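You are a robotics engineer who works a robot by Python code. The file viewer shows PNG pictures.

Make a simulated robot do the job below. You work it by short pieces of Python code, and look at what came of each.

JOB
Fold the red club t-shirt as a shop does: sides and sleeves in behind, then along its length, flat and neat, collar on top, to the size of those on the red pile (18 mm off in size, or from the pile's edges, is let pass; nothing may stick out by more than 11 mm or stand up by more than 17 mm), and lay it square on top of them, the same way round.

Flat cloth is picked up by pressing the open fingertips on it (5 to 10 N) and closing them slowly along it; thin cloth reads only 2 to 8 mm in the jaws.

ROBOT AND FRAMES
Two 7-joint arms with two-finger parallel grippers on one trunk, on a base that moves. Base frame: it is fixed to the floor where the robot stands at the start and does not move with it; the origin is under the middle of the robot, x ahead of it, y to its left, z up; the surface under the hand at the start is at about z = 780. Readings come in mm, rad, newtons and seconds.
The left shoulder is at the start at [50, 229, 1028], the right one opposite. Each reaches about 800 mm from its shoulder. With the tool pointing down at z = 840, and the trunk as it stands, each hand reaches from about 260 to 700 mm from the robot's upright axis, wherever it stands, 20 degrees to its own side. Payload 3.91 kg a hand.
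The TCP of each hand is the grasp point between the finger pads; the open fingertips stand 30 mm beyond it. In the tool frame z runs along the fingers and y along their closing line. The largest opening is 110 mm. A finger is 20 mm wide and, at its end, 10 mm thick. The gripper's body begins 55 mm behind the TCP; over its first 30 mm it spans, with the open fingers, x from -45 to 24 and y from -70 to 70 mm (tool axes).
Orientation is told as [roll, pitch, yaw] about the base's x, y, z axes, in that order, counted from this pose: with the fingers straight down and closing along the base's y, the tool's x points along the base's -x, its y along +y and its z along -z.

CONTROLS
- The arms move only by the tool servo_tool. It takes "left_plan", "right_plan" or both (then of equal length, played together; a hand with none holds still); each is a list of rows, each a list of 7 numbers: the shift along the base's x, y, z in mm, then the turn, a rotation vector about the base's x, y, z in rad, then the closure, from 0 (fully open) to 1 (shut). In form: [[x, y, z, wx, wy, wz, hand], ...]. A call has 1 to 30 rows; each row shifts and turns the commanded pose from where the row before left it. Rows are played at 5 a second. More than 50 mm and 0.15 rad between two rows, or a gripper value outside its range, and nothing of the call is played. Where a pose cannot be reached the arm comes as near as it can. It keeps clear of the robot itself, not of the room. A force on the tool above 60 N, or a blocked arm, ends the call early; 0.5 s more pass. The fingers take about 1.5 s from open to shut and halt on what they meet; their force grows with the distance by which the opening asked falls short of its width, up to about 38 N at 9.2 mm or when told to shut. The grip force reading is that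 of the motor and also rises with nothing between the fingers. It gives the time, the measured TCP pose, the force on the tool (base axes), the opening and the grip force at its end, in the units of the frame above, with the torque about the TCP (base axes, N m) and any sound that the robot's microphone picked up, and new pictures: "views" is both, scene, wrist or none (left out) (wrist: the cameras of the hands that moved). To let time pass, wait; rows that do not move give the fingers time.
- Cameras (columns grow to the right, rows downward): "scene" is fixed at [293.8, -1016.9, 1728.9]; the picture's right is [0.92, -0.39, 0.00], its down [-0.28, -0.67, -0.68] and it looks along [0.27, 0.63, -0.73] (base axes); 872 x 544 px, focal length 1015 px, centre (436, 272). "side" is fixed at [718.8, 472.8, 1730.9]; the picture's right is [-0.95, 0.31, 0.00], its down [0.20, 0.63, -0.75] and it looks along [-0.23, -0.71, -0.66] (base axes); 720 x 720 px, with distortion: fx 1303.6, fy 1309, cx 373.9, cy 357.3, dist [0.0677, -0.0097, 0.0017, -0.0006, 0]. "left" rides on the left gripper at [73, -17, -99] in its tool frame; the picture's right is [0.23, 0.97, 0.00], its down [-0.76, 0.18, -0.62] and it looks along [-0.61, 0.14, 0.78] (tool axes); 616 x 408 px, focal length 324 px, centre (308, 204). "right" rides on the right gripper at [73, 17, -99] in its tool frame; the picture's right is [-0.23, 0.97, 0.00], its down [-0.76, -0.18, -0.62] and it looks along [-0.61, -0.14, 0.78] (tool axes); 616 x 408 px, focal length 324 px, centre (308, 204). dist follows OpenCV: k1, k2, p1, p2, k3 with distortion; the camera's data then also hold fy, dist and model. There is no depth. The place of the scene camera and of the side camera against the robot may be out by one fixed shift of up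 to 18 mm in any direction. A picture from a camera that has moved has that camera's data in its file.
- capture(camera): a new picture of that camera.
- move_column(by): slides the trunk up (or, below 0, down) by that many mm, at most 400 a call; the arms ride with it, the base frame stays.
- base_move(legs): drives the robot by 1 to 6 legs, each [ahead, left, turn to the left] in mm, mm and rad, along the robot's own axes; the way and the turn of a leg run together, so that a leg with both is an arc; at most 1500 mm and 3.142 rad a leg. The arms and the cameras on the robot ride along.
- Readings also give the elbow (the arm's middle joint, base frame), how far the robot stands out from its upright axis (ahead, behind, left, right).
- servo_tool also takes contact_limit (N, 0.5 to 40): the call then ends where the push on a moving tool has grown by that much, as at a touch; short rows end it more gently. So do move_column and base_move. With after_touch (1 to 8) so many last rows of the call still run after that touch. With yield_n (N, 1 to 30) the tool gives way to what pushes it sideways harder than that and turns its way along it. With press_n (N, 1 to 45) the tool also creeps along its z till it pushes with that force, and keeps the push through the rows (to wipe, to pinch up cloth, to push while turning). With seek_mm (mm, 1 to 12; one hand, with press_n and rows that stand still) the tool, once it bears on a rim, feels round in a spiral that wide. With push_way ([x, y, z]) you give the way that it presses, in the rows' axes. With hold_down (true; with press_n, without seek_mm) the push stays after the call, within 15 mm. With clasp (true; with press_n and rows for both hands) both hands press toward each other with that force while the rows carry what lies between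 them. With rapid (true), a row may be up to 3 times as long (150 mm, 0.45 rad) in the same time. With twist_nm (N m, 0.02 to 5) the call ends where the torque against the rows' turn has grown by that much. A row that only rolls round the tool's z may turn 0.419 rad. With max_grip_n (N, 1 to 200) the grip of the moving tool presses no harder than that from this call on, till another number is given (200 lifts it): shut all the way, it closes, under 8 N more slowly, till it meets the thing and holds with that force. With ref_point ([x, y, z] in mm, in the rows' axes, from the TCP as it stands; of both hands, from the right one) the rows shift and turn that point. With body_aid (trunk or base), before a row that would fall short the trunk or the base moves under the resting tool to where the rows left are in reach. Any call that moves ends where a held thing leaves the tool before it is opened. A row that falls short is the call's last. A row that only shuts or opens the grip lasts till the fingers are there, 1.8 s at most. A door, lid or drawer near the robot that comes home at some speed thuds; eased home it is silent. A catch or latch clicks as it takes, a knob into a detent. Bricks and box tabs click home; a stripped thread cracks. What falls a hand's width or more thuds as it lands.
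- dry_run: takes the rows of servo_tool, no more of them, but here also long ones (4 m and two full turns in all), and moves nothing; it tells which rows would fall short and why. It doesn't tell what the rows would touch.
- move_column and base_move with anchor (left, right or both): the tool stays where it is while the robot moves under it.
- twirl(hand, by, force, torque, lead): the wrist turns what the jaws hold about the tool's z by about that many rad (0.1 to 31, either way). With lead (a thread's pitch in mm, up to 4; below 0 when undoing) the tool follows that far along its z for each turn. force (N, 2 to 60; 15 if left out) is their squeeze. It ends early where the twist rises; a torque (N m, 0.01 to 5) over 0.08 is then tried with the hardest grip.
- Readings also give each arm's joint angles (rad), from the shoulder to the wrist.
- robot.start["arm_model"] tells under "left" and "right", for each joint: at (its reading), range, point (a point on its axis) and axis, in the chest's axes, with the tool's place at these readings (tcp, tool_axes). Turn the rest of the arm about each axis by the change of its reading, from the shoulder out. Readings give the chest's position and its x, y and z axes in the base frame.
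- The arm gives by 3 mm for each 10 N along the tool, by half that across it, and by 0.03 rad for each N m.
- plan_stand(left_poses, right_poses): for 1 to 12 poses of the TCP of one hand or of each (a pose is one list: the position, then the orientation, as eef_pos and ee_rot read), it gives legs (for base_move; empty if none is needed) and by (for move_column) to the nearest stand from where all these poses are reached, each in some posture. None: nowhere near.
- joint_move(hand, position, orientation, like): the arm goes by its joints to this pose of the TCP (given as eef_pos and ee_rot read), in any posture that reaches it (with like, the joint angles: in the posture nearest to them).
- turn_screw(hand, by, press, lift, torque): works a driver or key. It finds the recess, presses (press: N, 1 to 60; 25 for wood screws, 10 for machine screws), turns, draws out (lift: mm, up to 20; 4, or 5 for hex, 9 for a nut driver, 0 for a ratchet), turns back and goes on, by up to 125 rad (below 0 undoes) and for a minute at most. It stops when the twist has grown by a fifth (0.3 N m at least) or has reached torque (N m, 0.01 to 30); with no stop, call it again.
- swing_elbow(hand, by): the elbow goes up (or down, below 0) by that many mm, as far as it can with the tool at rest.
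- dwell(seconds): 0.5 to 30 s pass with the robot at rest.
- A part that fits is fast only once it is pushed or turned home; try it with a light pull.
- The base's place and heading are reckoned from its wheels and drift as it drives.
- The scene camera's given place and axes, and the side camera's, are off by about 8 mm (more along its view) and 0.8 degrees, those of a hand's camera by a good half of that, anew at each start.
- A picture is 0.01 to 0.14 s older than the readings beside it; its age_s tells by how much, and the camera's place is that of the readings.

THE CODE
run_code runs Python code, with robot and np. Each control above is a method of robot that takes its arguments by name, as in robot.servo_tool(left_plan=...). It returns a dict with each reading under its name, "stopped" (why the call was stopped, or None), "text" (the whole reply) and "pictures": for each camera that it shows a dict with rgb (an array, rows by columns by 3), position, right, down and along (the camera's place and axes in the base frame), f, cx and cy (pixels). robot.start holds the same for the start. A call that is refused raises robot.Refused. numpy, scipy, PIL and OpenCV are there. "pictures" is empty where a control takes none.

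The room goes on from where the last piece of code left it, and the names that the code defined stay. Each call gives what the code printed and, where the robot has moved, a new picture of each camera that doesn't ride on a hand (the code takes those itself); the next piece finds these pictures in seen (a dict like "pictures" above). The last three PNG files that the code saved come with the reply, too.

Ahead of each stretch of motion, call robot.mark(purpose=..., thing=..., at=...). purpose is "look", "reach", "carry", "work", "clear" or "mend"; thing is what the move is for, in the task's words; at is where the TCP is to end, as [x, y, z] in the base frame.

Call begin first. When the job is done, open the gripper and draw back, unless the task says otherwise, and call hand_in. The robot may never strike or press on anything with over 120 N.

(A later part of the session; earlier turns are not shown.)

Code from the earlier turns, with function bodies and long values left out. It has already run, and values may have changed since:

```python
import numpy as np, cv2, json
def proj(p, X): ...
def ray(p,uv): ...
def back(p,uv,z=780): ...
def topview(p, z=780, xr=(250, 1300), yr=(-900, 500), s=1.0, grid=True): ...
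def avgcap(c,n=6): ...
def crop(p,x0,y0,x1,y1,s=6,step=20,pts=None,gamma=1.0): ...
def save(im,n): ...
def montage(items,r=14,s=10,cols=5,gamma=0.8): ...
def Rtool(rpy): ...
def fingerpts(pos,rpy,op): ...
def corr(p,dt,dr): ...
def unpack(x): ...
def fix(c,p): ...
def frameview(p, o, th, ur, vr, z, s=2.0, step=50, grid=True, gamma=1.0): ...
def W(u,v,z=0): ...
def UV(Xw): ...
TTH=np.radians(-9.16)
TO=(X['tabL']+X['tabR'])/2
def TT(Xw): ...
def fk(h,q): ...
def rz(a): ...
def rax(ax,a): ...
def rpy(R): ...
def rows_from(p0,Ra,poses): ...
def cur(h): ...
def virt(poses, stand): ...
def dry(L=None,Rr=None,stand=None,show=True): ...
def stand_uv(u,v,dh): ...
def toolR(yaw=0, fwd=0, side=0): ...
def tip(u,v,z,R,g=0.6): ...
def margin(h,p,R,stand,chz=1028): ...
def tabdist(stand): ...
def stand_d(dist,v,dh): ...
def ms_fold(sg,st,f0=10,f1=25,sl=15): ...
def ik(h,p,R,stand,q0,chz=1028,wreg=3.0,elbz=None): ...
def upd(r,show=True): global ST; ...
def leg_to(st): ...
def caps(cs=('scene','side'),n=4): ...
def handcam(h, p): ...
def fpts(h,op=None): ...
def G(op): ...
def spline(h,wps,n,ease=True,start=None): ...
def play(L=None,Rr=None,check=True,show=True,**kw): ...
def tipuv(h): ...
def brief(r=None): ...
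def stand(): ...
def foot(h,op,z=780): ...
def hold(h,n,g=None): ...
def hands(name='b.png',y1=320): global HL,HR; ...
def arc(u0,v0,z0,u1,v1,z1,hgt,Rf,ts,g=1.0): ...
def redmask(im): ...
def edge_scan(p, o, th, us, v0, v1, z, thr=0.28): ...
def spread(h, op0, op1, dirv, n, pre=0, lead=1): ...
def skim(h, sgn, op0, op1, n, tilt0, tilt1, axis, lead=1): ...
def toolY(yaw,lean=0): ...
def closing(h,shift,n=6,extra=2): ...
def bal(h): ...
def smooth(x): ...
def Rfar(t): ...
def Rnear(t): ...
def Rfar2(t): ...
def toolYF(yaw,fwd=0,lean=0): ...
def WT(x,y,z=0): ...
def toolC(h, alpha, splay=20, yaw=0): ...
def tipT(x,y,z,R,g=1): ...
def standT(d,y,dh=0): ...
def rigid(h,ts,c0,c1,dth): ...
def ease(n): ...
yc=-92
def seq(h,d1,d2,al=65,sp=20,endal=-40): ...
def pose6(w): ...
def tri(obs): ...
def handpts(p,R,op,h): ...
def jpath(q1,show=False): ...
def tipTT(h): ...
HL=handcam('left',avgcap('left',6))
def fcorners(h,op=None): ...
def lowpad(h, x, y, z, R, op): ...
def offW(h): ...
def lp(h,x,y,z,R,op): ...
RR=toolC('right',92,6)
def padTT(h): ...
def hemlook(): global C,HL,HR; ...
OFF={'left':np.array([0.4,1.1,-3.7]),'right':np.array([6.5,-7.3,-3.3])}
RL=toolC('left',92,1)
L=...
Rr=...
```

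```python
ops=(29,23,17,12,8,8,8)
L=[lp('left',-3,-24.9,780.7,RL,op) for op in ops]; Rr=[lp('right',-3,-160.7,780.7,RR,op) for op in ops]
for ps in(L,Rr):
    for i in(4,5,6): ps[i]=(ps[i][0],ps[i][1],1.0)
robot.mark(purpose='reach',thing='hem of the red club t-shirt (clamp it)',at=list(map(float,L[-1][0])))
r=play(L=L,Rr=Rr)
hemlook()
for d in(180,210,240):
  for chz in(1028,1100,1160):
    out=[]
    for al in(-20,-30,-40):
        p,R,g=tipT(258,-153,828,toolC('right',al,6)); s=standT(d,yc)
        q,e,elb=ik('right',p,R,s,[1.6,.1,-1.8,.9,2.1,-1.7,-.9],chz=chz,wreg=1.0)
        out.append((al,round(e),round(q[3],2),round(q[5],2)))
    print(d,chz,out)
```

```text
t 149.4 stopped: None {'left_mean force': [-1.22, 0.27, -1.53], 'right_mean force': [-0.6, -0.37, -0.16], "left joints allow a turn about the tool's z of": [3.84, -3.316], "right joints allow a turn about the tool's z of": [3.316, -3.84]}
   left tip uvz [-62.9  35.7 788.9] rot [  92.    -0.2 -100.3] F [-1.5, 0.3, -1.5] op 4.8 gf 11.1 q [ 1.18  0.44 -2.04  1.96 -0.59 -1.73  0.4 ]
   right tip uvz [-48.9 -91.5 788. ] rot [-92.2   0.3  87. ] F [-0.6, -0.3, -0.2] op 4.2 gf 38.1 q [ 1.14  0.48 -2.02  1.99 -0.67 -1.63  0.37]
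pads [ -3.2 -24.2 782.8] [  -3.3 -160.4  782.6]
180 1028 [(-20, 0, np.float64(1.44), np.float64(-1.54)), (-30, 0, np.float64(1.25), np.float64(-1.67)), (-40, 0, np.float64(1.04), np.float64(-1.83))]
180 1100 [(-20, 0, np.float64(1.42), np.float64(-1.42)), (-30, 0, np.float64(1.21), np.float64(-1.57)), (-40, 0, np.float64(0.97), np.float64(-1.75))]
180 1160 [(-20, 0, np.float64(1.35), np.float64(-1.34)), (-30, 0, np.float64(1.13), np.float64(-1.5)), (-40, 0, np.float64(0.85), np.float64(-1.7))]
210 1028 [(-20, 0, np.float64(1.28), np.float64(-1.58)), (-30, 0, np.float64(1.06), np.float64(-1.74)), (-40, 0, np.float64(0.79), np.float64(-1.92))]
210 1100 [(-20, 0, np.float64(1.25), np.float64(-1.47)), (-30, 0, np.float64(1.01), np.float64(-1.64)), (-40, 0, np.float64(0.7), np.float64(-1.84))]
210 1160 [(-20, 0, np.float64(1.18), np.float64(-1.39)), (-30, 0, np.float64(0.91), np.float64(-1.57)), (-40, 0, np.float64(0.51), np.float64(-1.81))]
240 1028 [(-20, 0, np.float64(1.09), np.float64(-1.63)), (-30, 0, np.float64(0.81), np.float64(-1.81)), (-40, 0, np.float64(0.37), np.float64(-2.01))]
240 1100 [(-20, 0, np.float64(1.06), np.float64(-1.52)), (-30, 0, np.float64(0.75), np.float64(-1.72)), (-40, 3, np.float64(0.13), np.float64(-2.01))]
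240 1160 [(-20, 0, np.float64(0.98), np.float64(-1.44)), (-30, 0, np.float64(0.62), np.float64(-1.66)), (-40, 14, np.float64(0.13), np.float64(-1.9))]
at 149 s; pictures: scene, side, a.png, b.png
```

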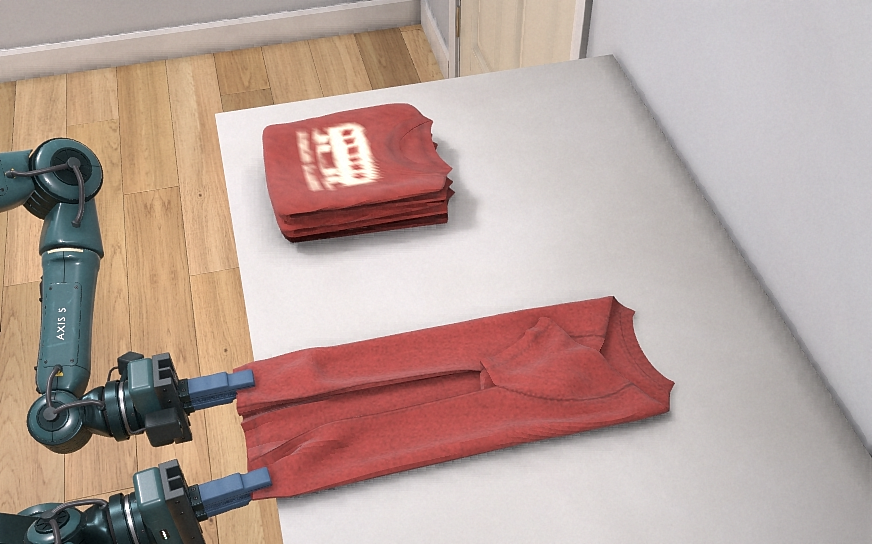

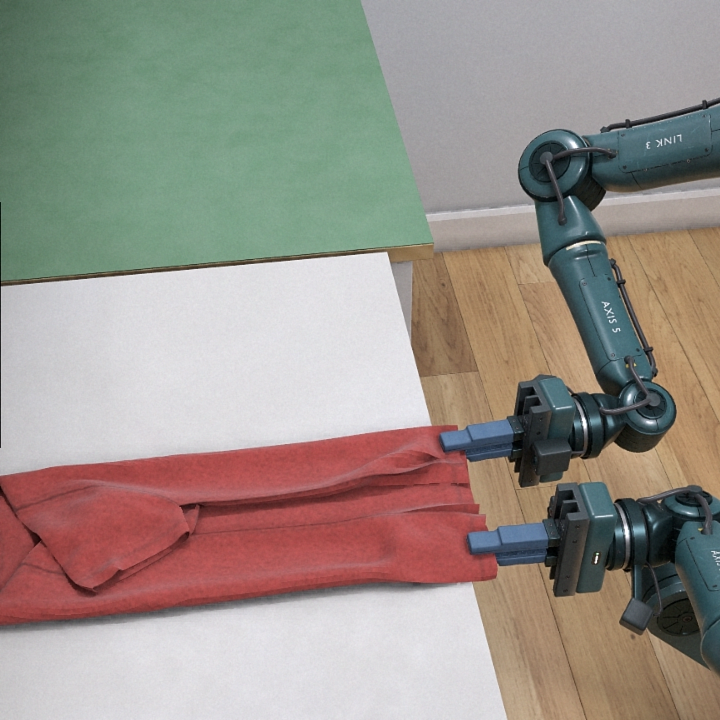

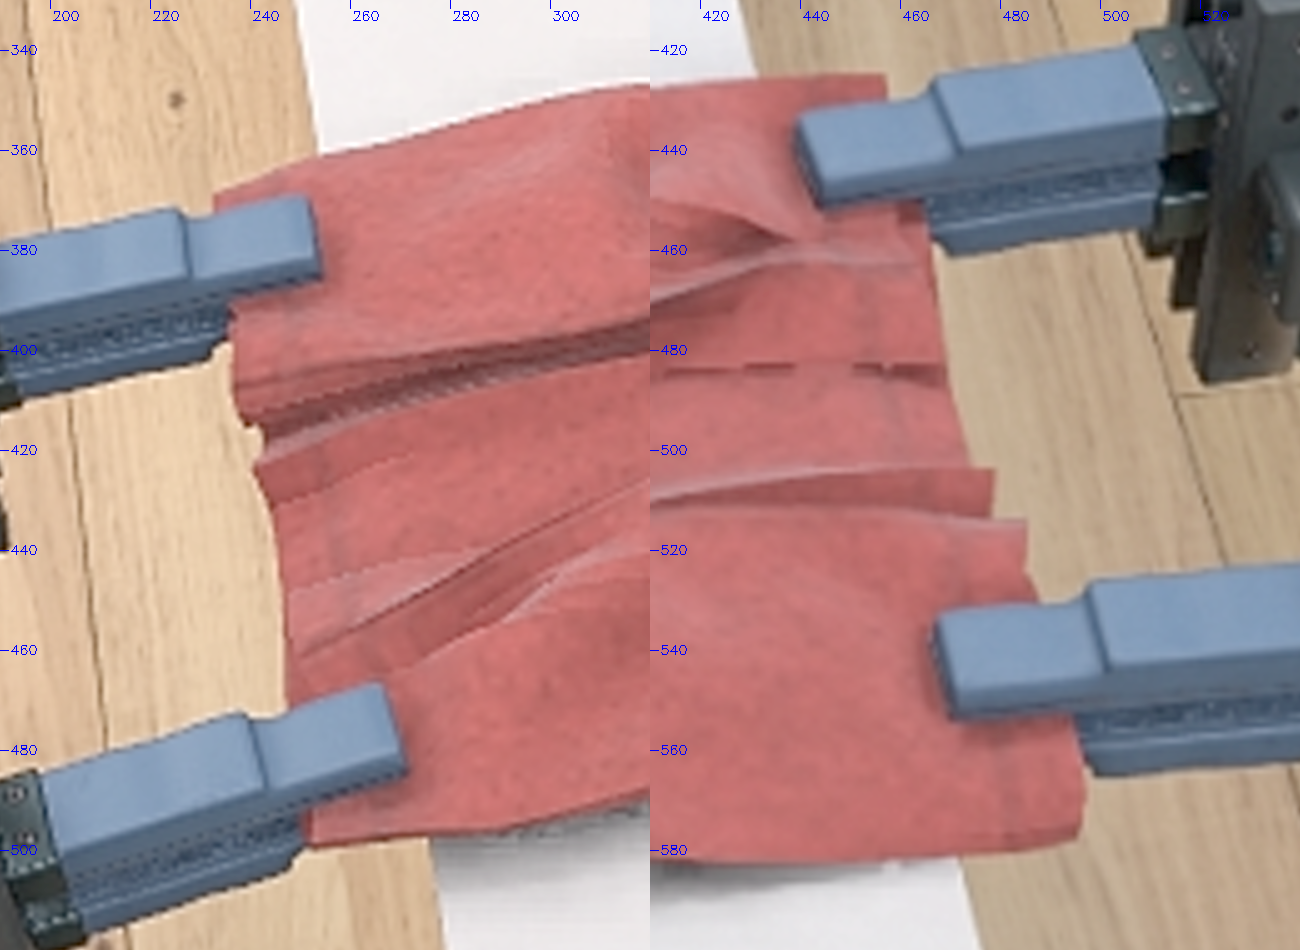

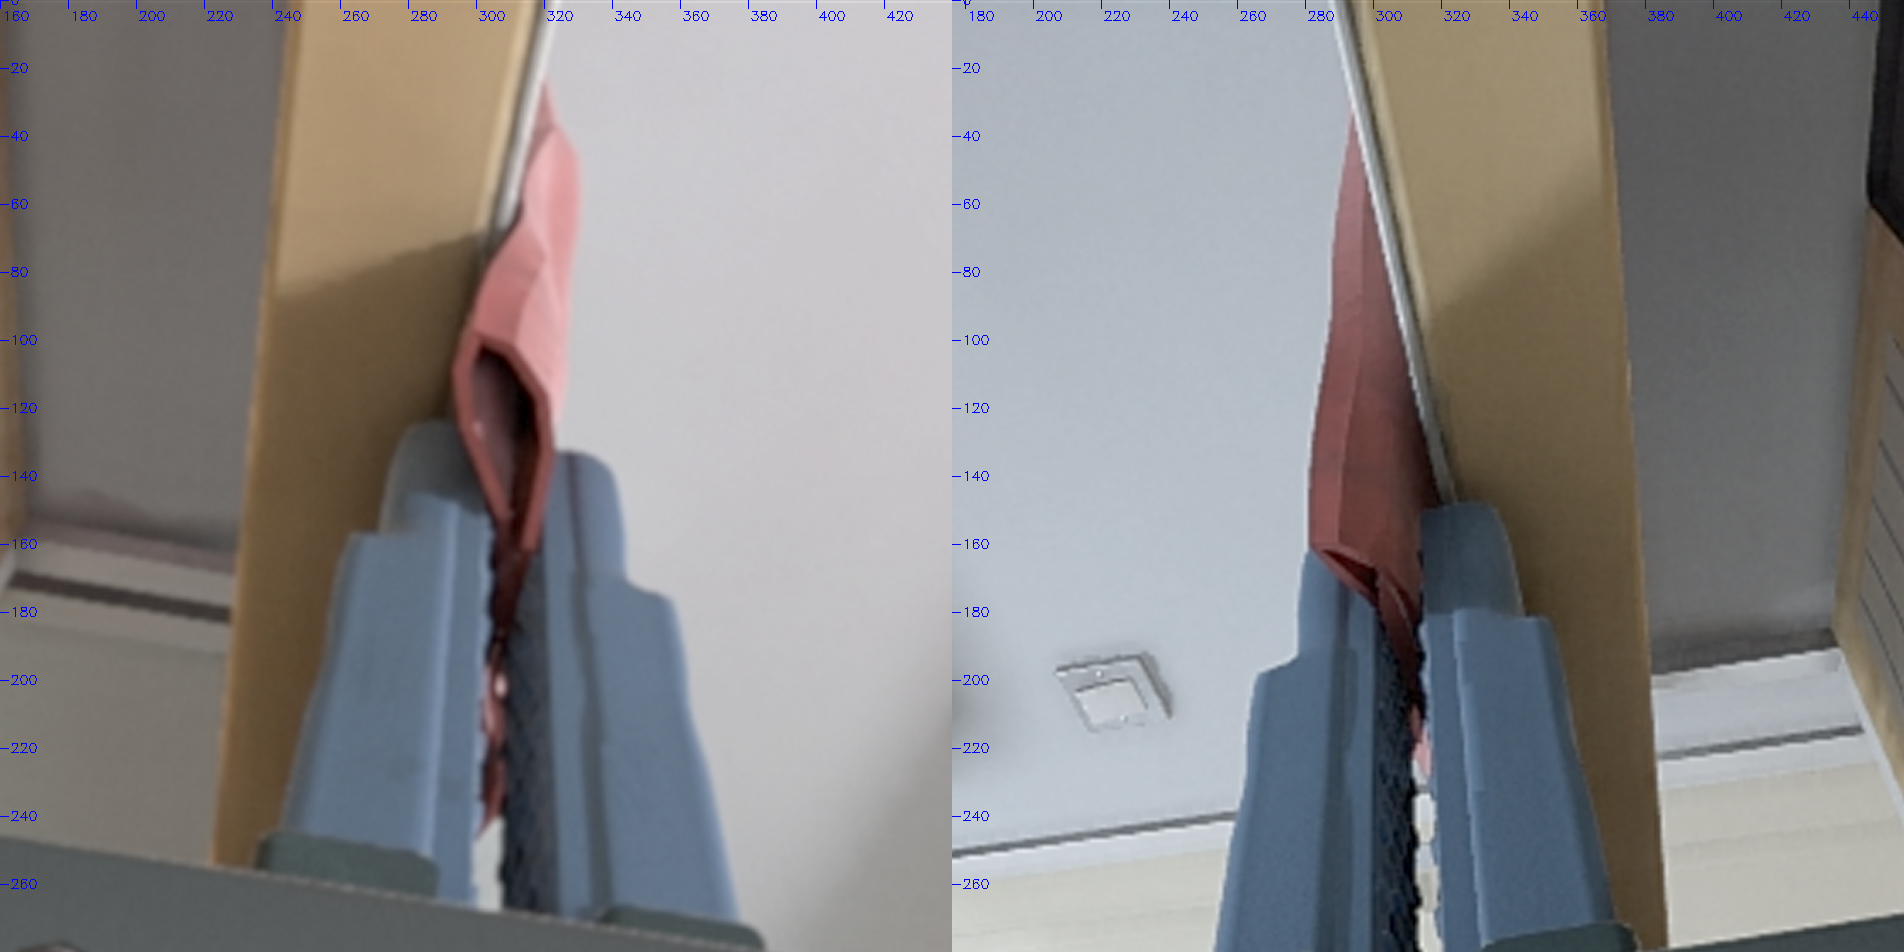

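```python
YL,YR=tipTT('left')[1],tipTT('right')[1]; print(tipTT('left'),tipTT('right'))
def both(x,z,al,f=1.0,dy=0):
    # x,z true; f: share of the measured offsets that is kept
    oL,oR=OFF['left']*f,OFF['right']*f
    return tipT(x-oL[0],YL+dy,z-oL[2],toolC('left',al,1)),tipT(x-oR[0],YR+dy,z-oR[2],toolC('right',al,6))
def bpath(wps,n,**kw):
    ws=[both(*w) for w in wps]
    return spline('left',[w[0] for w in ws],n,**kw),spline('right',[w[1] for w in ws],n,**kw)
lift=[(-4,815,68),(-10,870,43),(-26,940,28),(-45,995,18)]
L,Rr=bpath(lift,20); dry(L,Rr)
L2,R2=bpath(lift+[(20,1003,6),(70,990,-4)],28); dry(L2,R2)
for d in(200,215):
    s2=standT(d,yc)
    for w in[(70,990,-4),(120,945,-15),(180,890,-25),(256,828,-36)]:
        p,R,g=both(*w)[1]; q,e,elb=ik('right',p,R,s2,[2.1,.6,-1.8,1.9,1.8,-1.3,-.6],wreg=1.0); print(d,w,round(e),q.round(2),elb.round(),round(margin('right',p,R,s2)))
    L3,R3=bpath([(-4,815,68),(-10,900,30)],4); ws=[both(*w) for w in[(70,990,-4),(120,945,-15),(180,890,-25),(256,828,-36)]]
    dry(L3+virt([w[0] for w in ws],s2),R3+virt([w[1] for w in ws],s2))
```

```text
[ -3.69 -25.31 788.86] [  -9.88 -153.13  788.05]
every row is in reach
every row is in reach
200 (70, 990, -4) 0 [ 2.34  0.58 -1.67  2.14  2.37 -1.42 -0.07] [ 245. -383.  186.] 65
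200 (120, 945, -15) 0 [ 2.13  0.54 -1.76  1.95  2.33 -1.46 -0.24] [ 286. -373.  142.] 135
200 (180, 890, -25) 0 [ 1.9   0.45 -1.81  1.64  2.3  -1.56 -0.44] [ 323. -347.   89.] 155
200 (256, 828, -36) 0 [ 1.64  0.24 -1.78  1.05  2.26 -1.8  -0.72] [ 356. -283.   18.] 52
every row is in reach
215 (70, 990, -4) 0 [ 2.32  0.58 -1.68  2.1   2.34 -1.43 -0.1 ] [ 250. -382.  182.] 80
215 (120, 945, -15) 0 [ 2.11  0.53 -1.76  1.9   2.32 -1.48 -0.27] [ 290. -369.  139.] 148
215 (180, 890, -25) 0 [ 1.89  0.43 -1.81  1.57  2.29 -1.59 -0.47] [ 327. -341.   86.] 141
215 (256, 828, -36) 0 [ 1.63  0.19 -1.77  0.94  2.23 -1.84 -0.77] [ 358. -268.   13.] 38
every row is in reach
at 149 s; pictures: scene, side
```

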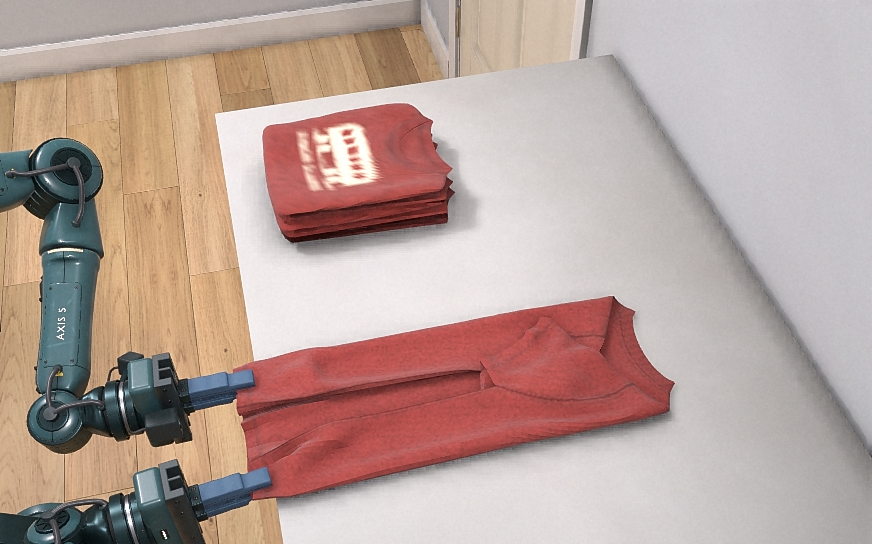

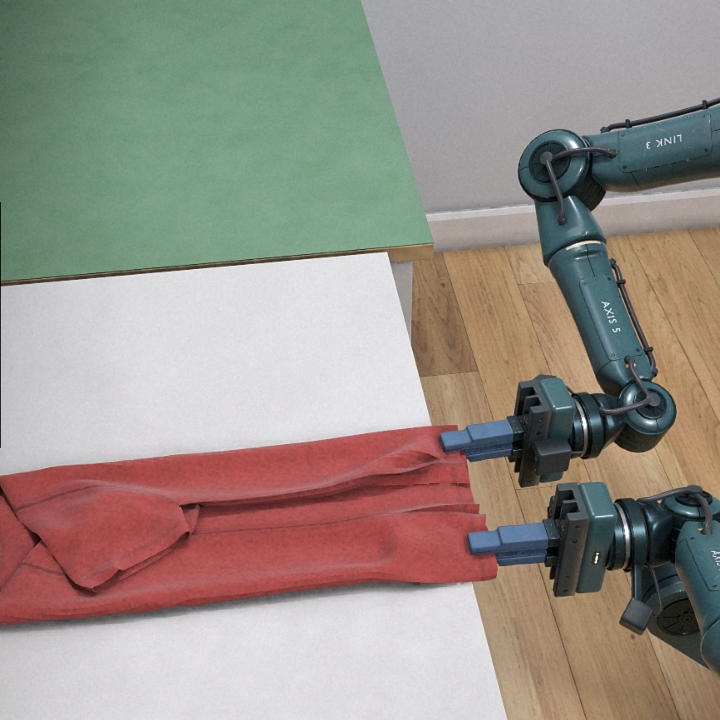

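```python
L,Rr=bpath([(-4,815,68),(-9,870,43),(-21,935,28),(-34,988,19)],20)
robot.mark(purpose='work',thing='red club t-shirt (fold along its length)',at=list(map(float,L[-1][0])))
r=play(L=L,Rr=Rr)
print(tipTT('left'),tipTT('right'))
C=caps()
save(np.hstack([frameview(C['scene'],TO,TTH,(-80,420),(-260,120),785,1.6,50,gamma=0.8),frameview(C['side'],TO,TTH,(-80,420),(-300,80),785,1.6,50,gamma=0.8)]),'a.png')
hands('b.png',300)
```

```text
t 154.0 stopped: None {"left joints allow a turn about the tool's z of": [2.618, -3.316], "right joints allow a turn about the tool's z of": [3.316, -2.618]}
   left tip uvz [-93.4  31.2 991.9] rot [ 18.9  -0.9 -99.7] F [-0.3, 0.0, -0.8] op 4.5 gf 10.5 q [ 1.84  0.46 -1.34  1.75  1.56 -1.77 -0.28]
   right tip uvz [-79.1 -96.3 991.6] rot [-19.   -5.7  82.8] F [-0.1, 0.0, -0.2] op 4.2 gf 38.2 q [ 1.74  0.47 -1.21  1.79  1.52 -1.78 -0.28]
[-34.51 -25.03 991.92] [ -40.44 -153.14  991.58]
at 155 s; pictures: scene, side, a.png, b.png
```

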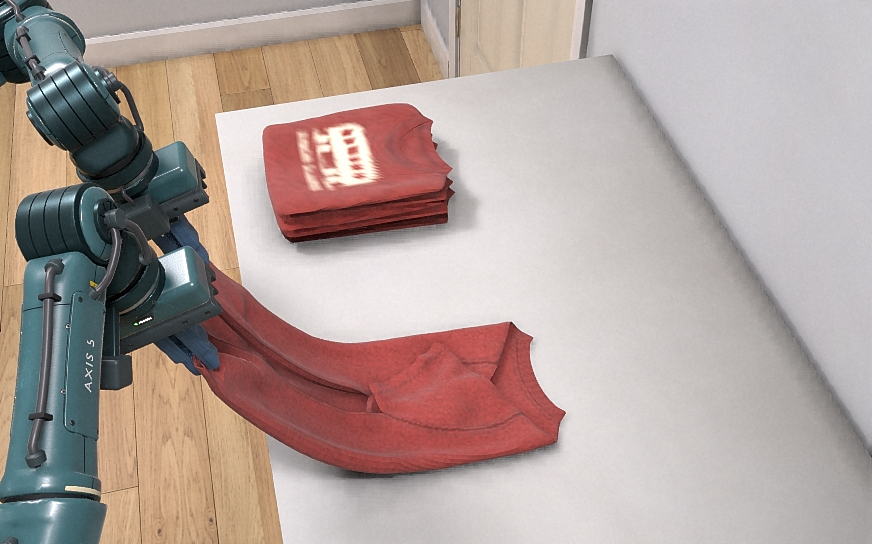

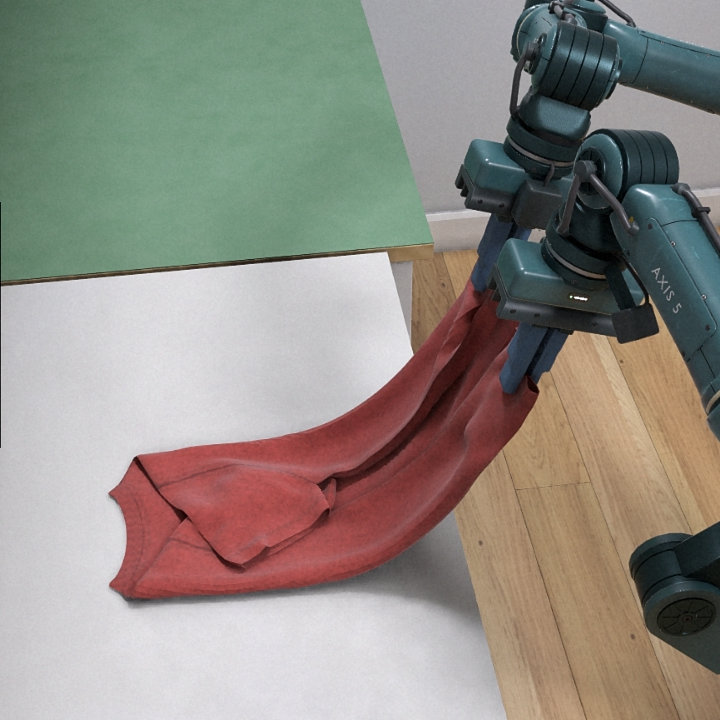

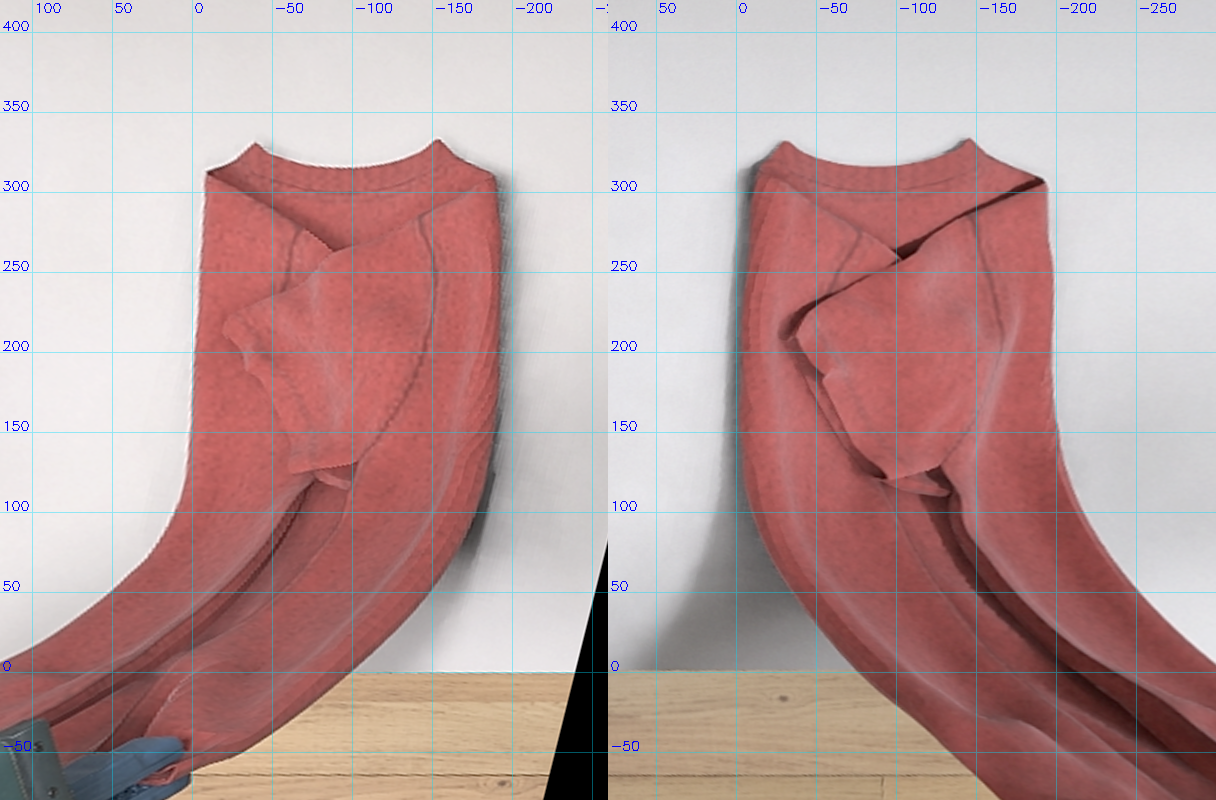

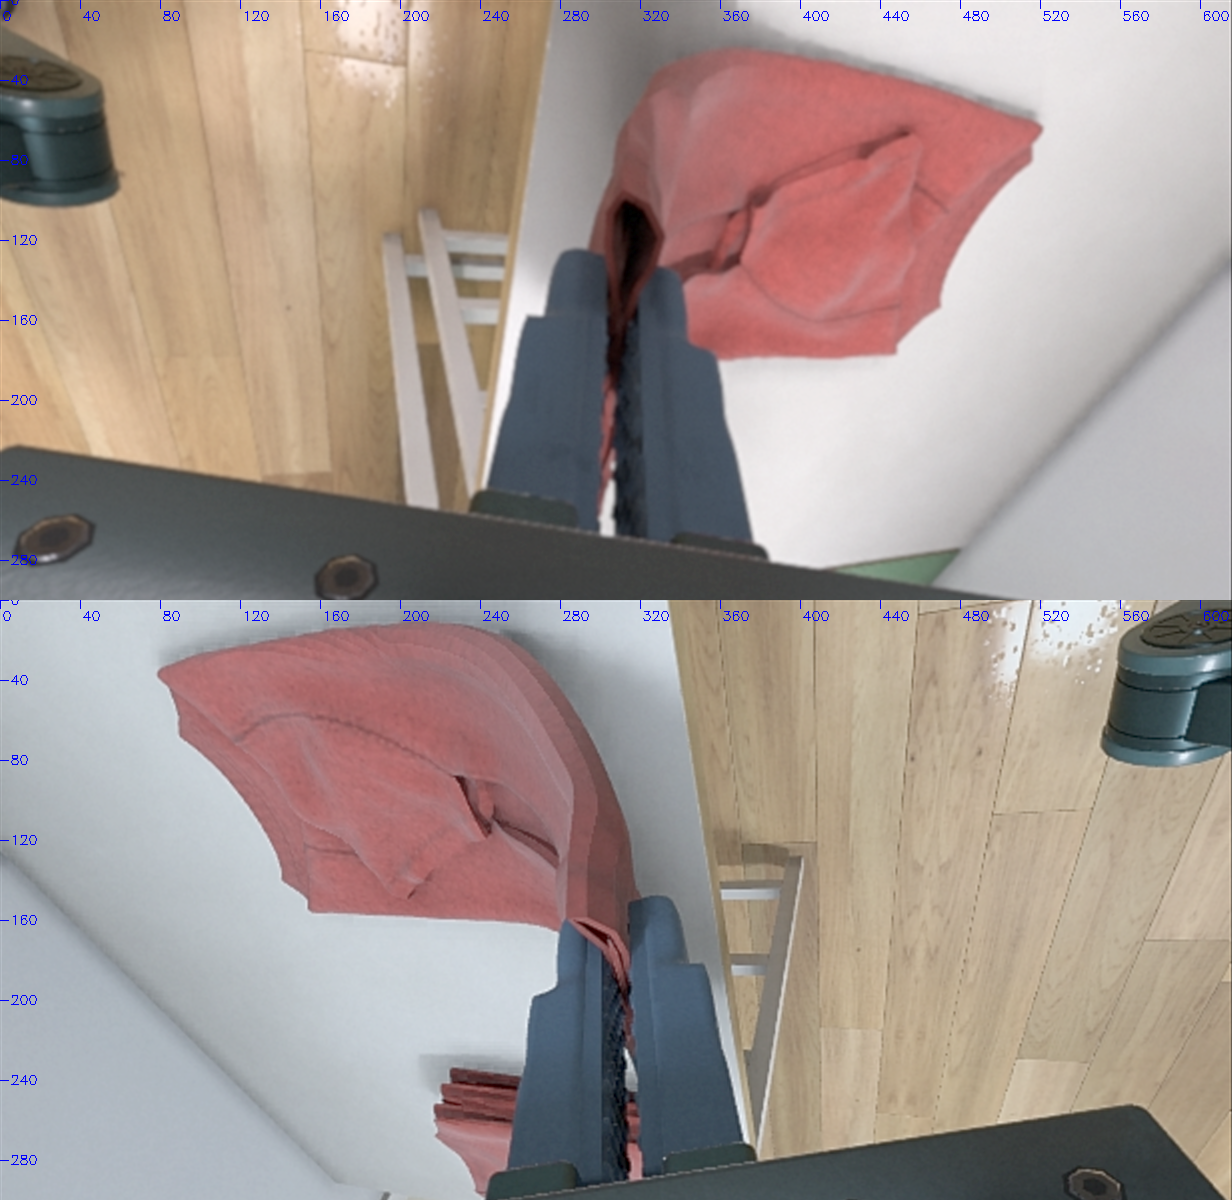

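```python
L,Rr=bpath([(-31,1003,17),(15,1010,9),(74,1000,-2)],10)
r=play(L=L,Rr=Rr)
print(tipTT('left'),tipTT('right'))
C=caps()
save(np.hstack([frameview(C['scene'],TO,TTH,(-80,420),(-260,120),785,1.6,50,gamma=0.8),frameview(C['side'],TO,TTH,(-80,420),(-300,80),785,1.6,50,gamma=0.8)]),'a.png')
hands('b.png',300)
```

```text
t 161.3 stopped: None {"left joints allow a turn about the tool's z of": [1.92, -3.84], "right joints allow a turn about the tool's z of": [3.84, -2.094]}
   left tip uvz [  13.9   47.1 1003.5] rot [ -2.   -0.8 -99.1] F [0.4, -0.2, -0.3] op 4.5 gf 10.2 q [ 1.88  0.03 -1.44  0.61  1.67 -1.93 -0.94]
   right tip uvz [  27.5  -79.4 1003.3] rot [ 1.9 -6.  80.5] F [-0.3, 0.0, 0.0] op 4.2 gf 38.0 q [ 1.86  0.1  -1.38  0.72  1.71 -1.89 -0.87]
[  73.94  -26.14 1003.52] [  67.42 -153.18 1003.28]
at 163 s; pictures: scene, side, a.png, b.png
```

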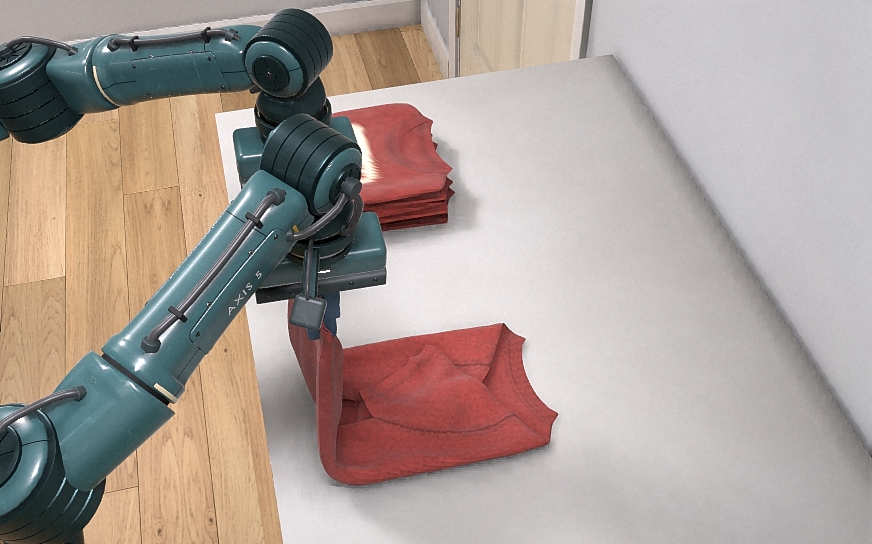

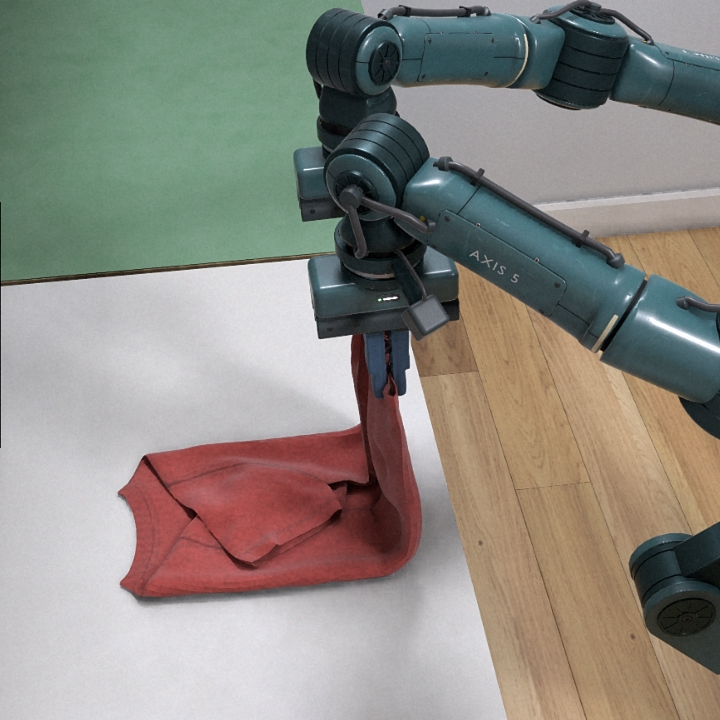

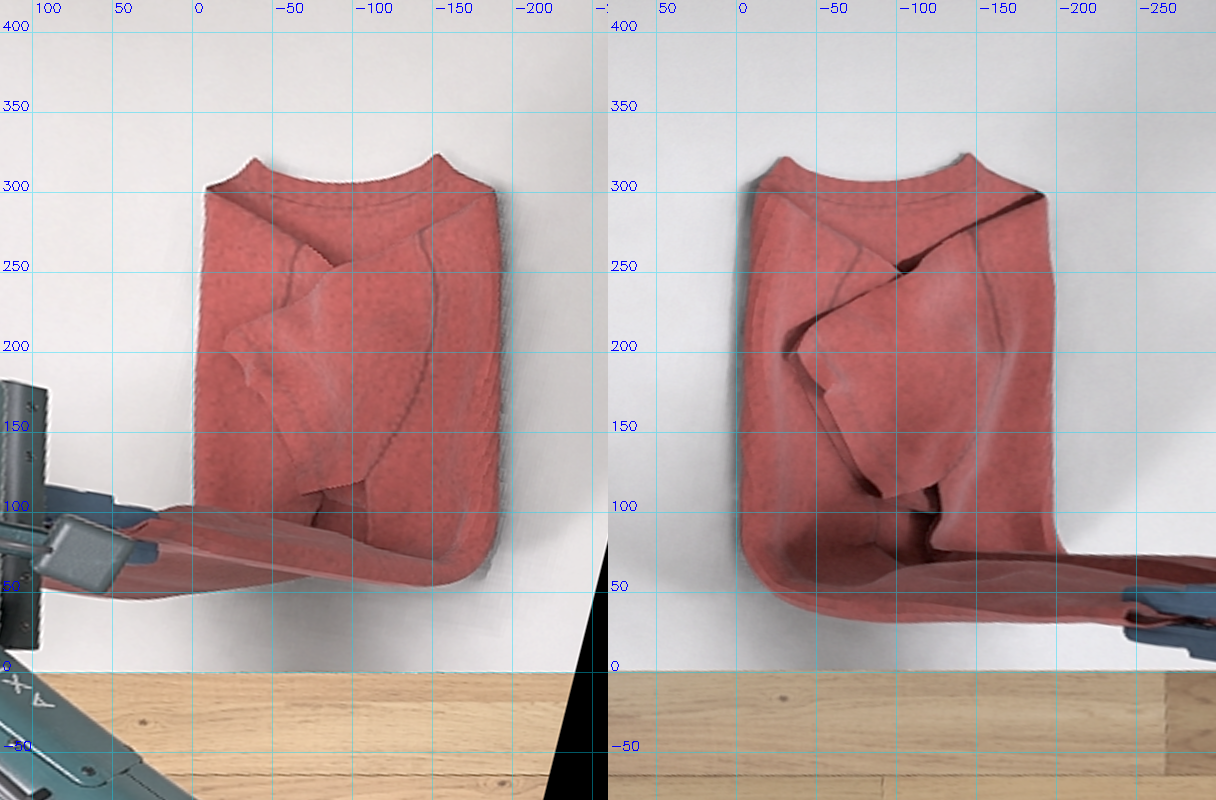

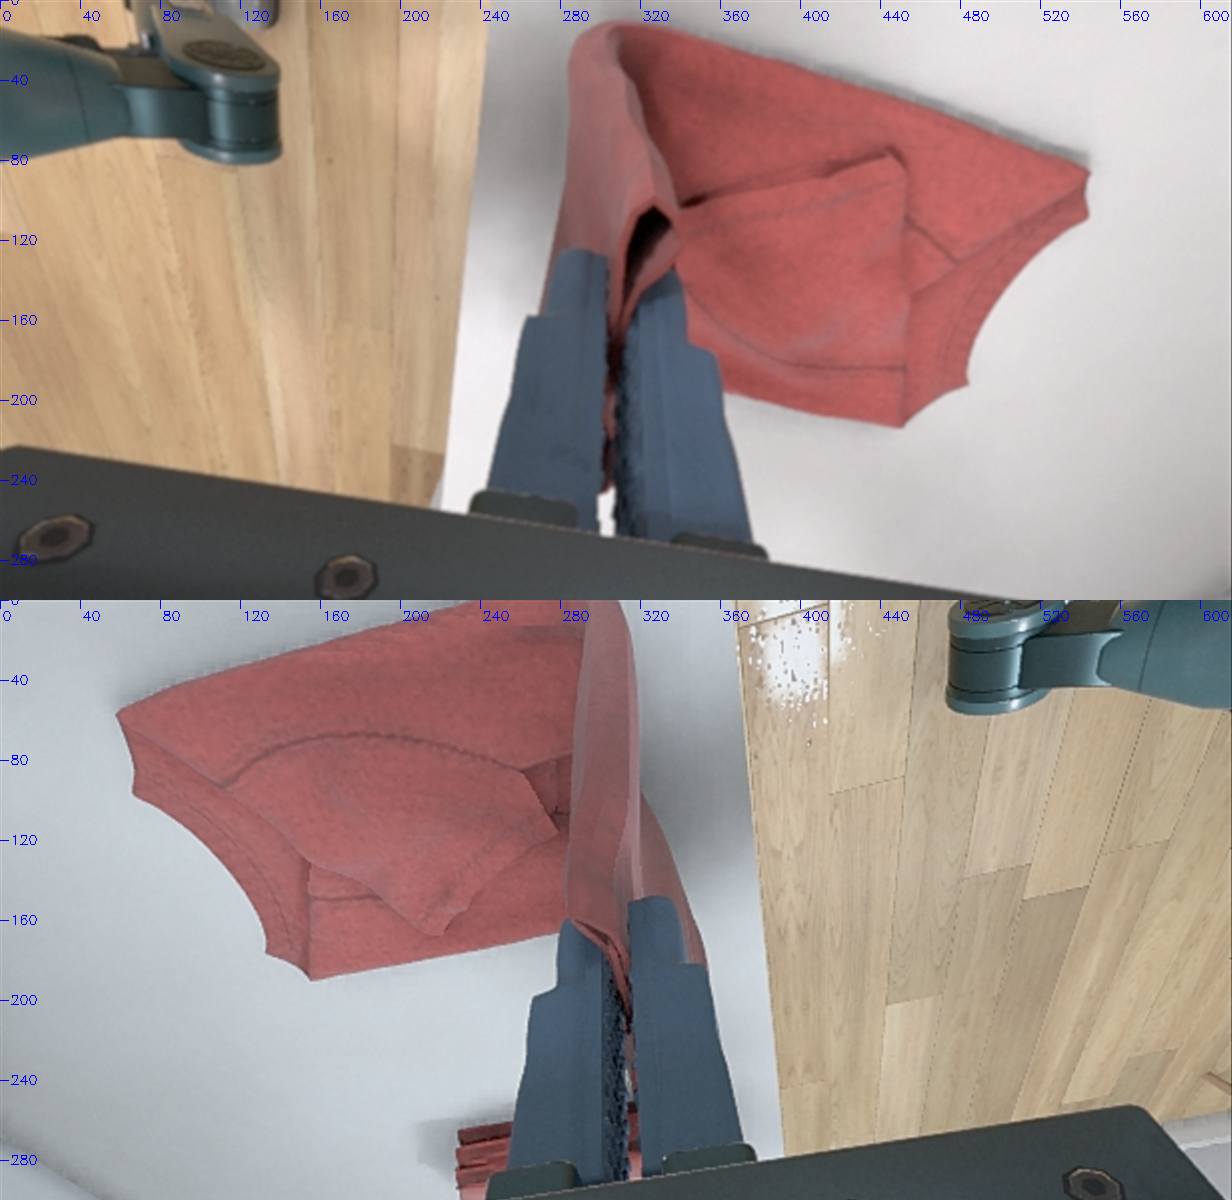

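```python
s2=standT(192,yc)
print(leg_to(s2))
r=upd(robot.base_move(legs=[leg_to(s2)],anchor='both'),False); brief(r); print(TT([*stand()[:2],0]),np.degrees(stand()[2]))
print(tipTT('left'),tipTT('right'))
C=caps()
save(np.hstack([frameview(C['scene'],TO,TTH,(-80,420),(-260,120),785,1.6,50,gamma=0.8),frameview(C['side'],TO,TTH,(-80,420),(-300,80),785,1.6,50,gamma=0.8)]),'a.png')
hands('b.png',300)
```

```text
[313.30482811074717, 1.149404244597754, 0.005127840517319432]
t 172.8 stopped: None {}
   left tip uvz [  15.8   45.8 1003.1] rot [ -2.2  -1.1 -98.7] F [-0.1, 0.2, -0.9] op 4.5 gf 10.1 q [ 1.94  0.48 -1.22  2.1   2.17 -1.8   0.2 ]
   right tip uvz [  30.2  -80.4 1003.2] rot [ 2.2 -5.8 80.7] F [0.0, -0.1, -0.2] op 4.2 gf 38.2 q [ 1.92  0.52 -1.17  2.14  2.17 -1.74  0.21]
[-187.09  -92.69    0.  ] -8.938141604040842
[  75.6   -27.74 1003.13] [  69.92 -154.67 1003.18]
at 174 s; pictures: scene, side, a.png, b.png
```

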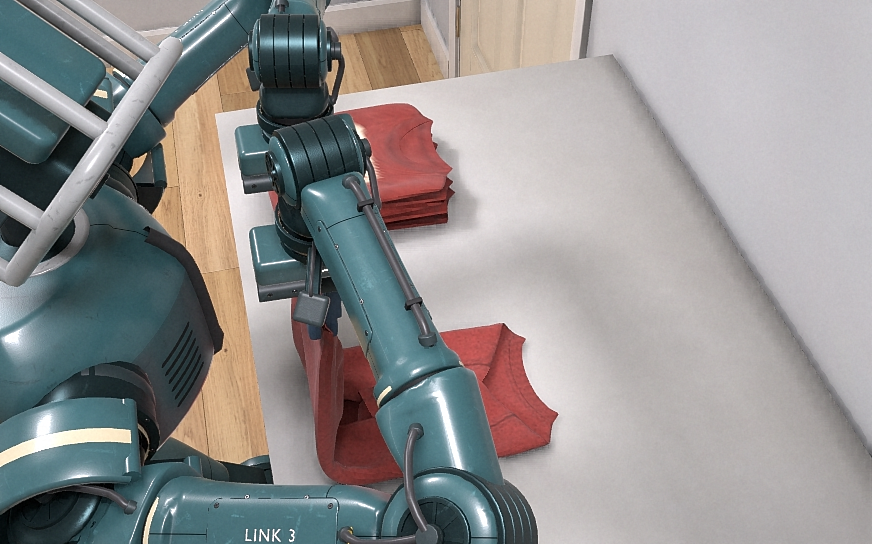

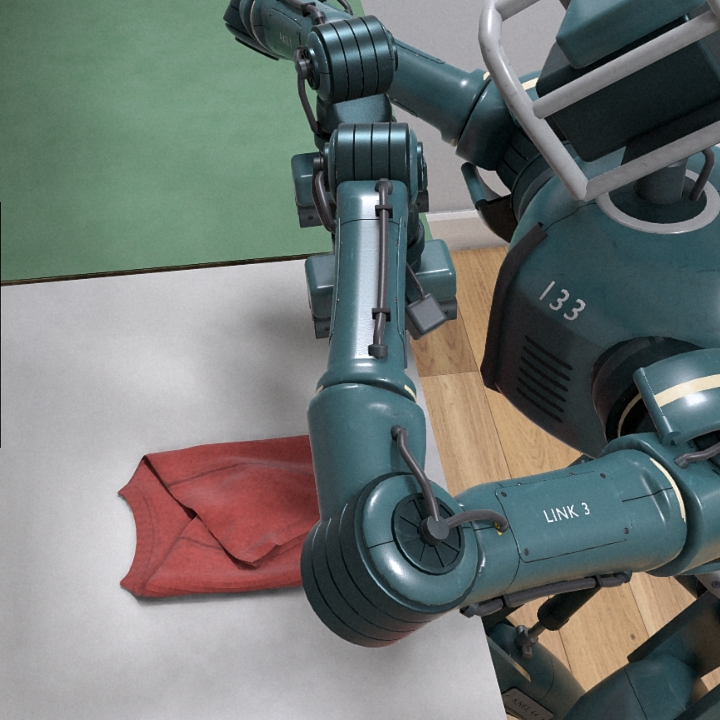

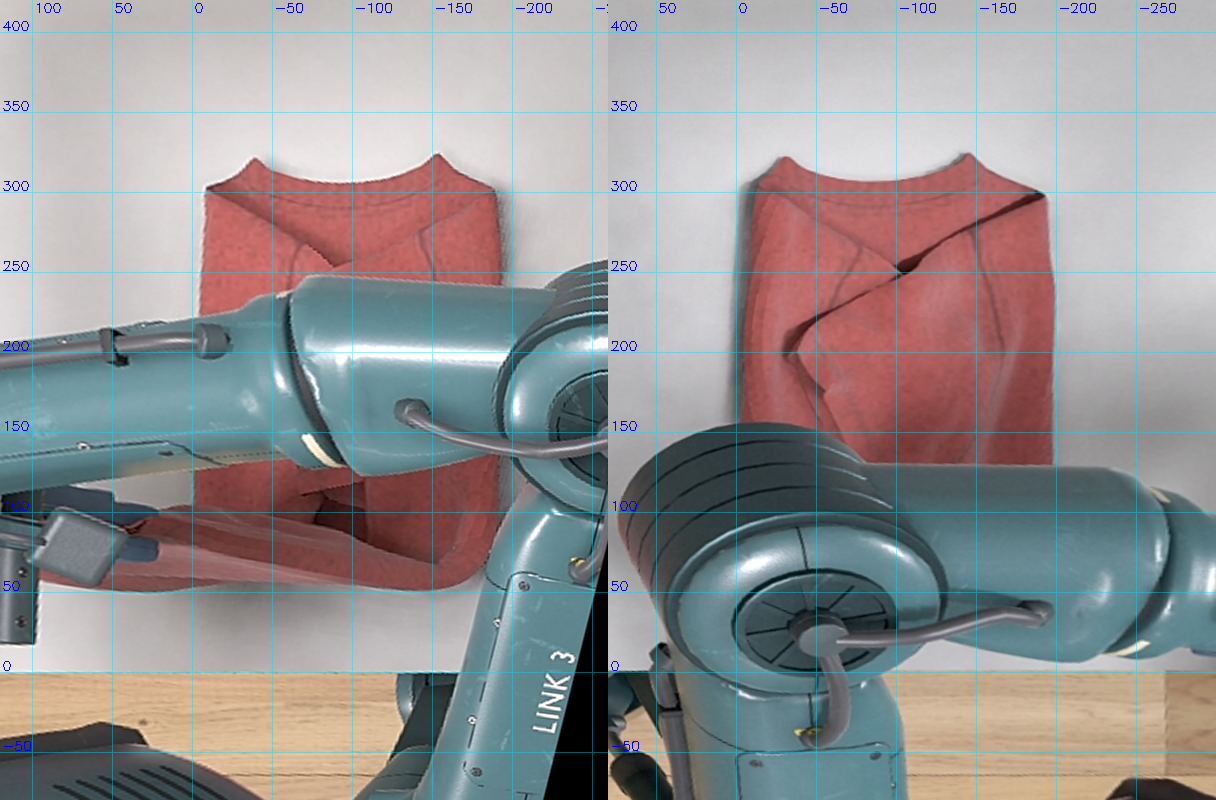

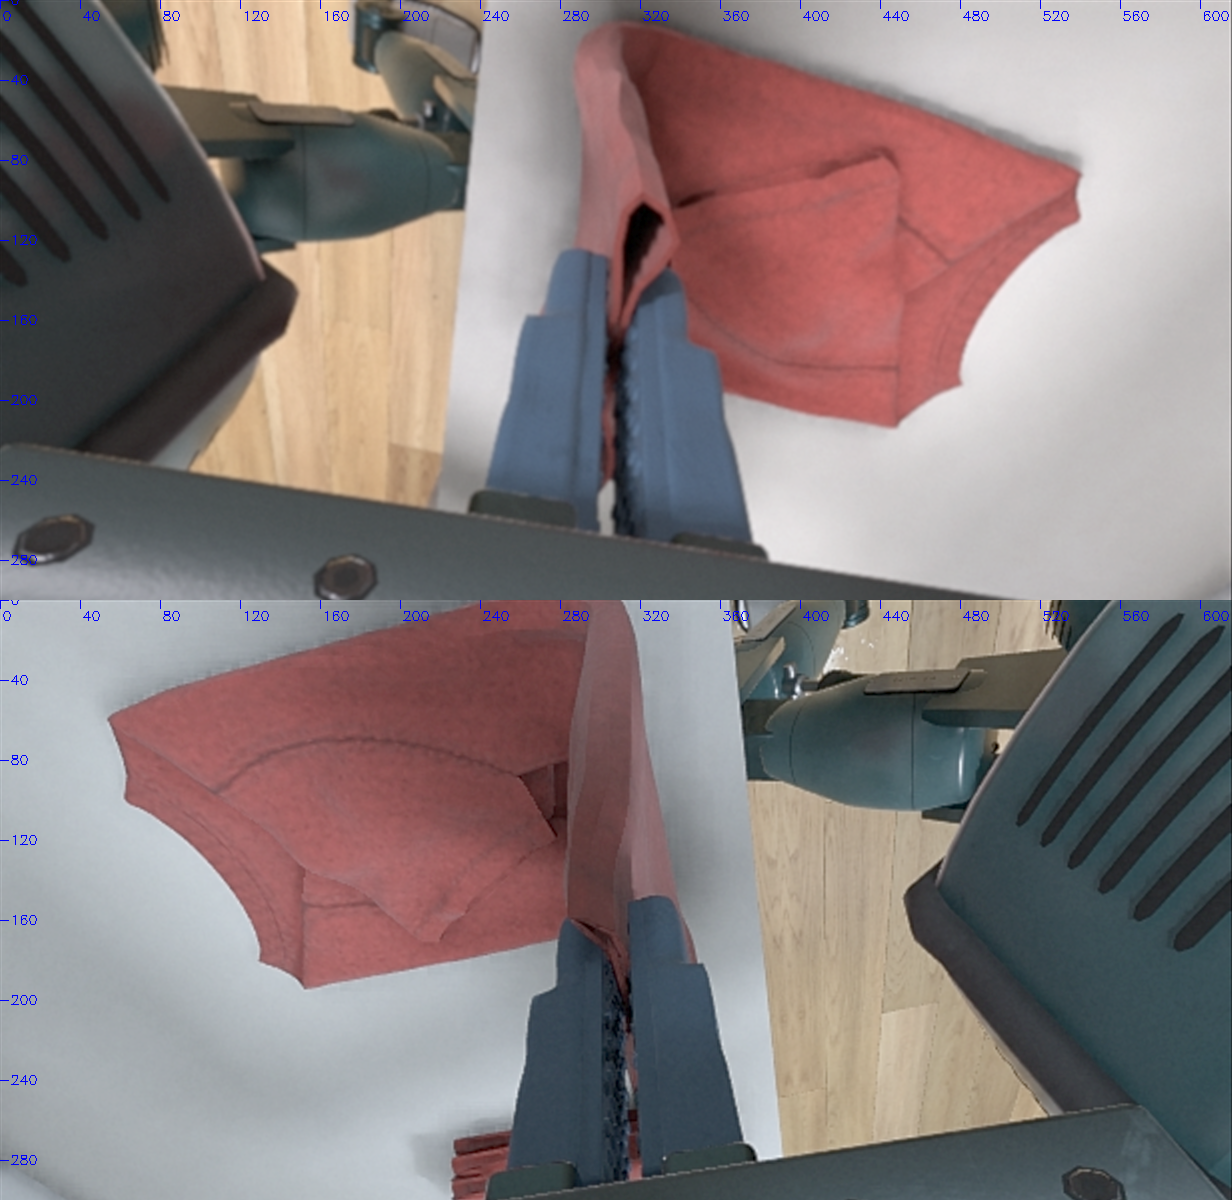

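```python
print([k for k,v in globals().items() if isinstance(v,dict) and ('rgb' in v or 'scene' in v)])
P0=fix('scene',robot.start['pictures']['scene']) if 'pictures' in robot.start else None
Cs=avgcap('scene',8)
save(np.hstack([crop(Cs,380,90,470,240,7,20,gamma=0.7),crop(P0,250,90,470,250,6.5625,20,gamma=0.7)[:1050]]),'a.png')
```

```text
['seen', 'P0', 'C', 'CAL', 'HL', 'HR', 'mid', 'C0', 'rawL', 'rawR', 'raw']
at 178 s; pictures: none, as the robot has not moved
```

```python
print(type(robot.start), list(robot.start.get('pictures',{}).keys()))
P0=fix('scene',robot.start['pictures']['scene'])
im1=crop(P0,250,90,470,250,6,20,gamma=0.7); save(im1,'a.png')
Cs=fix('scene',avgcap('scene',8))
save(np.hstack([frameview(P0,TO,TTH,(20,340),(160,420),832,3,20,gamma=0.7),frameview(Cs,TO,TTH,(20,340),(160,420),832,3,20,gamma=0.7)]),'b.png')
save(crop(Cs,390,95,470,235,8,10,gamma=0.6),'c.png')
```

```text
<class 'dict'> ['scene', 'right', 'left', 'side']
at 181 s; pictures: a.png, b.png, c.png
```

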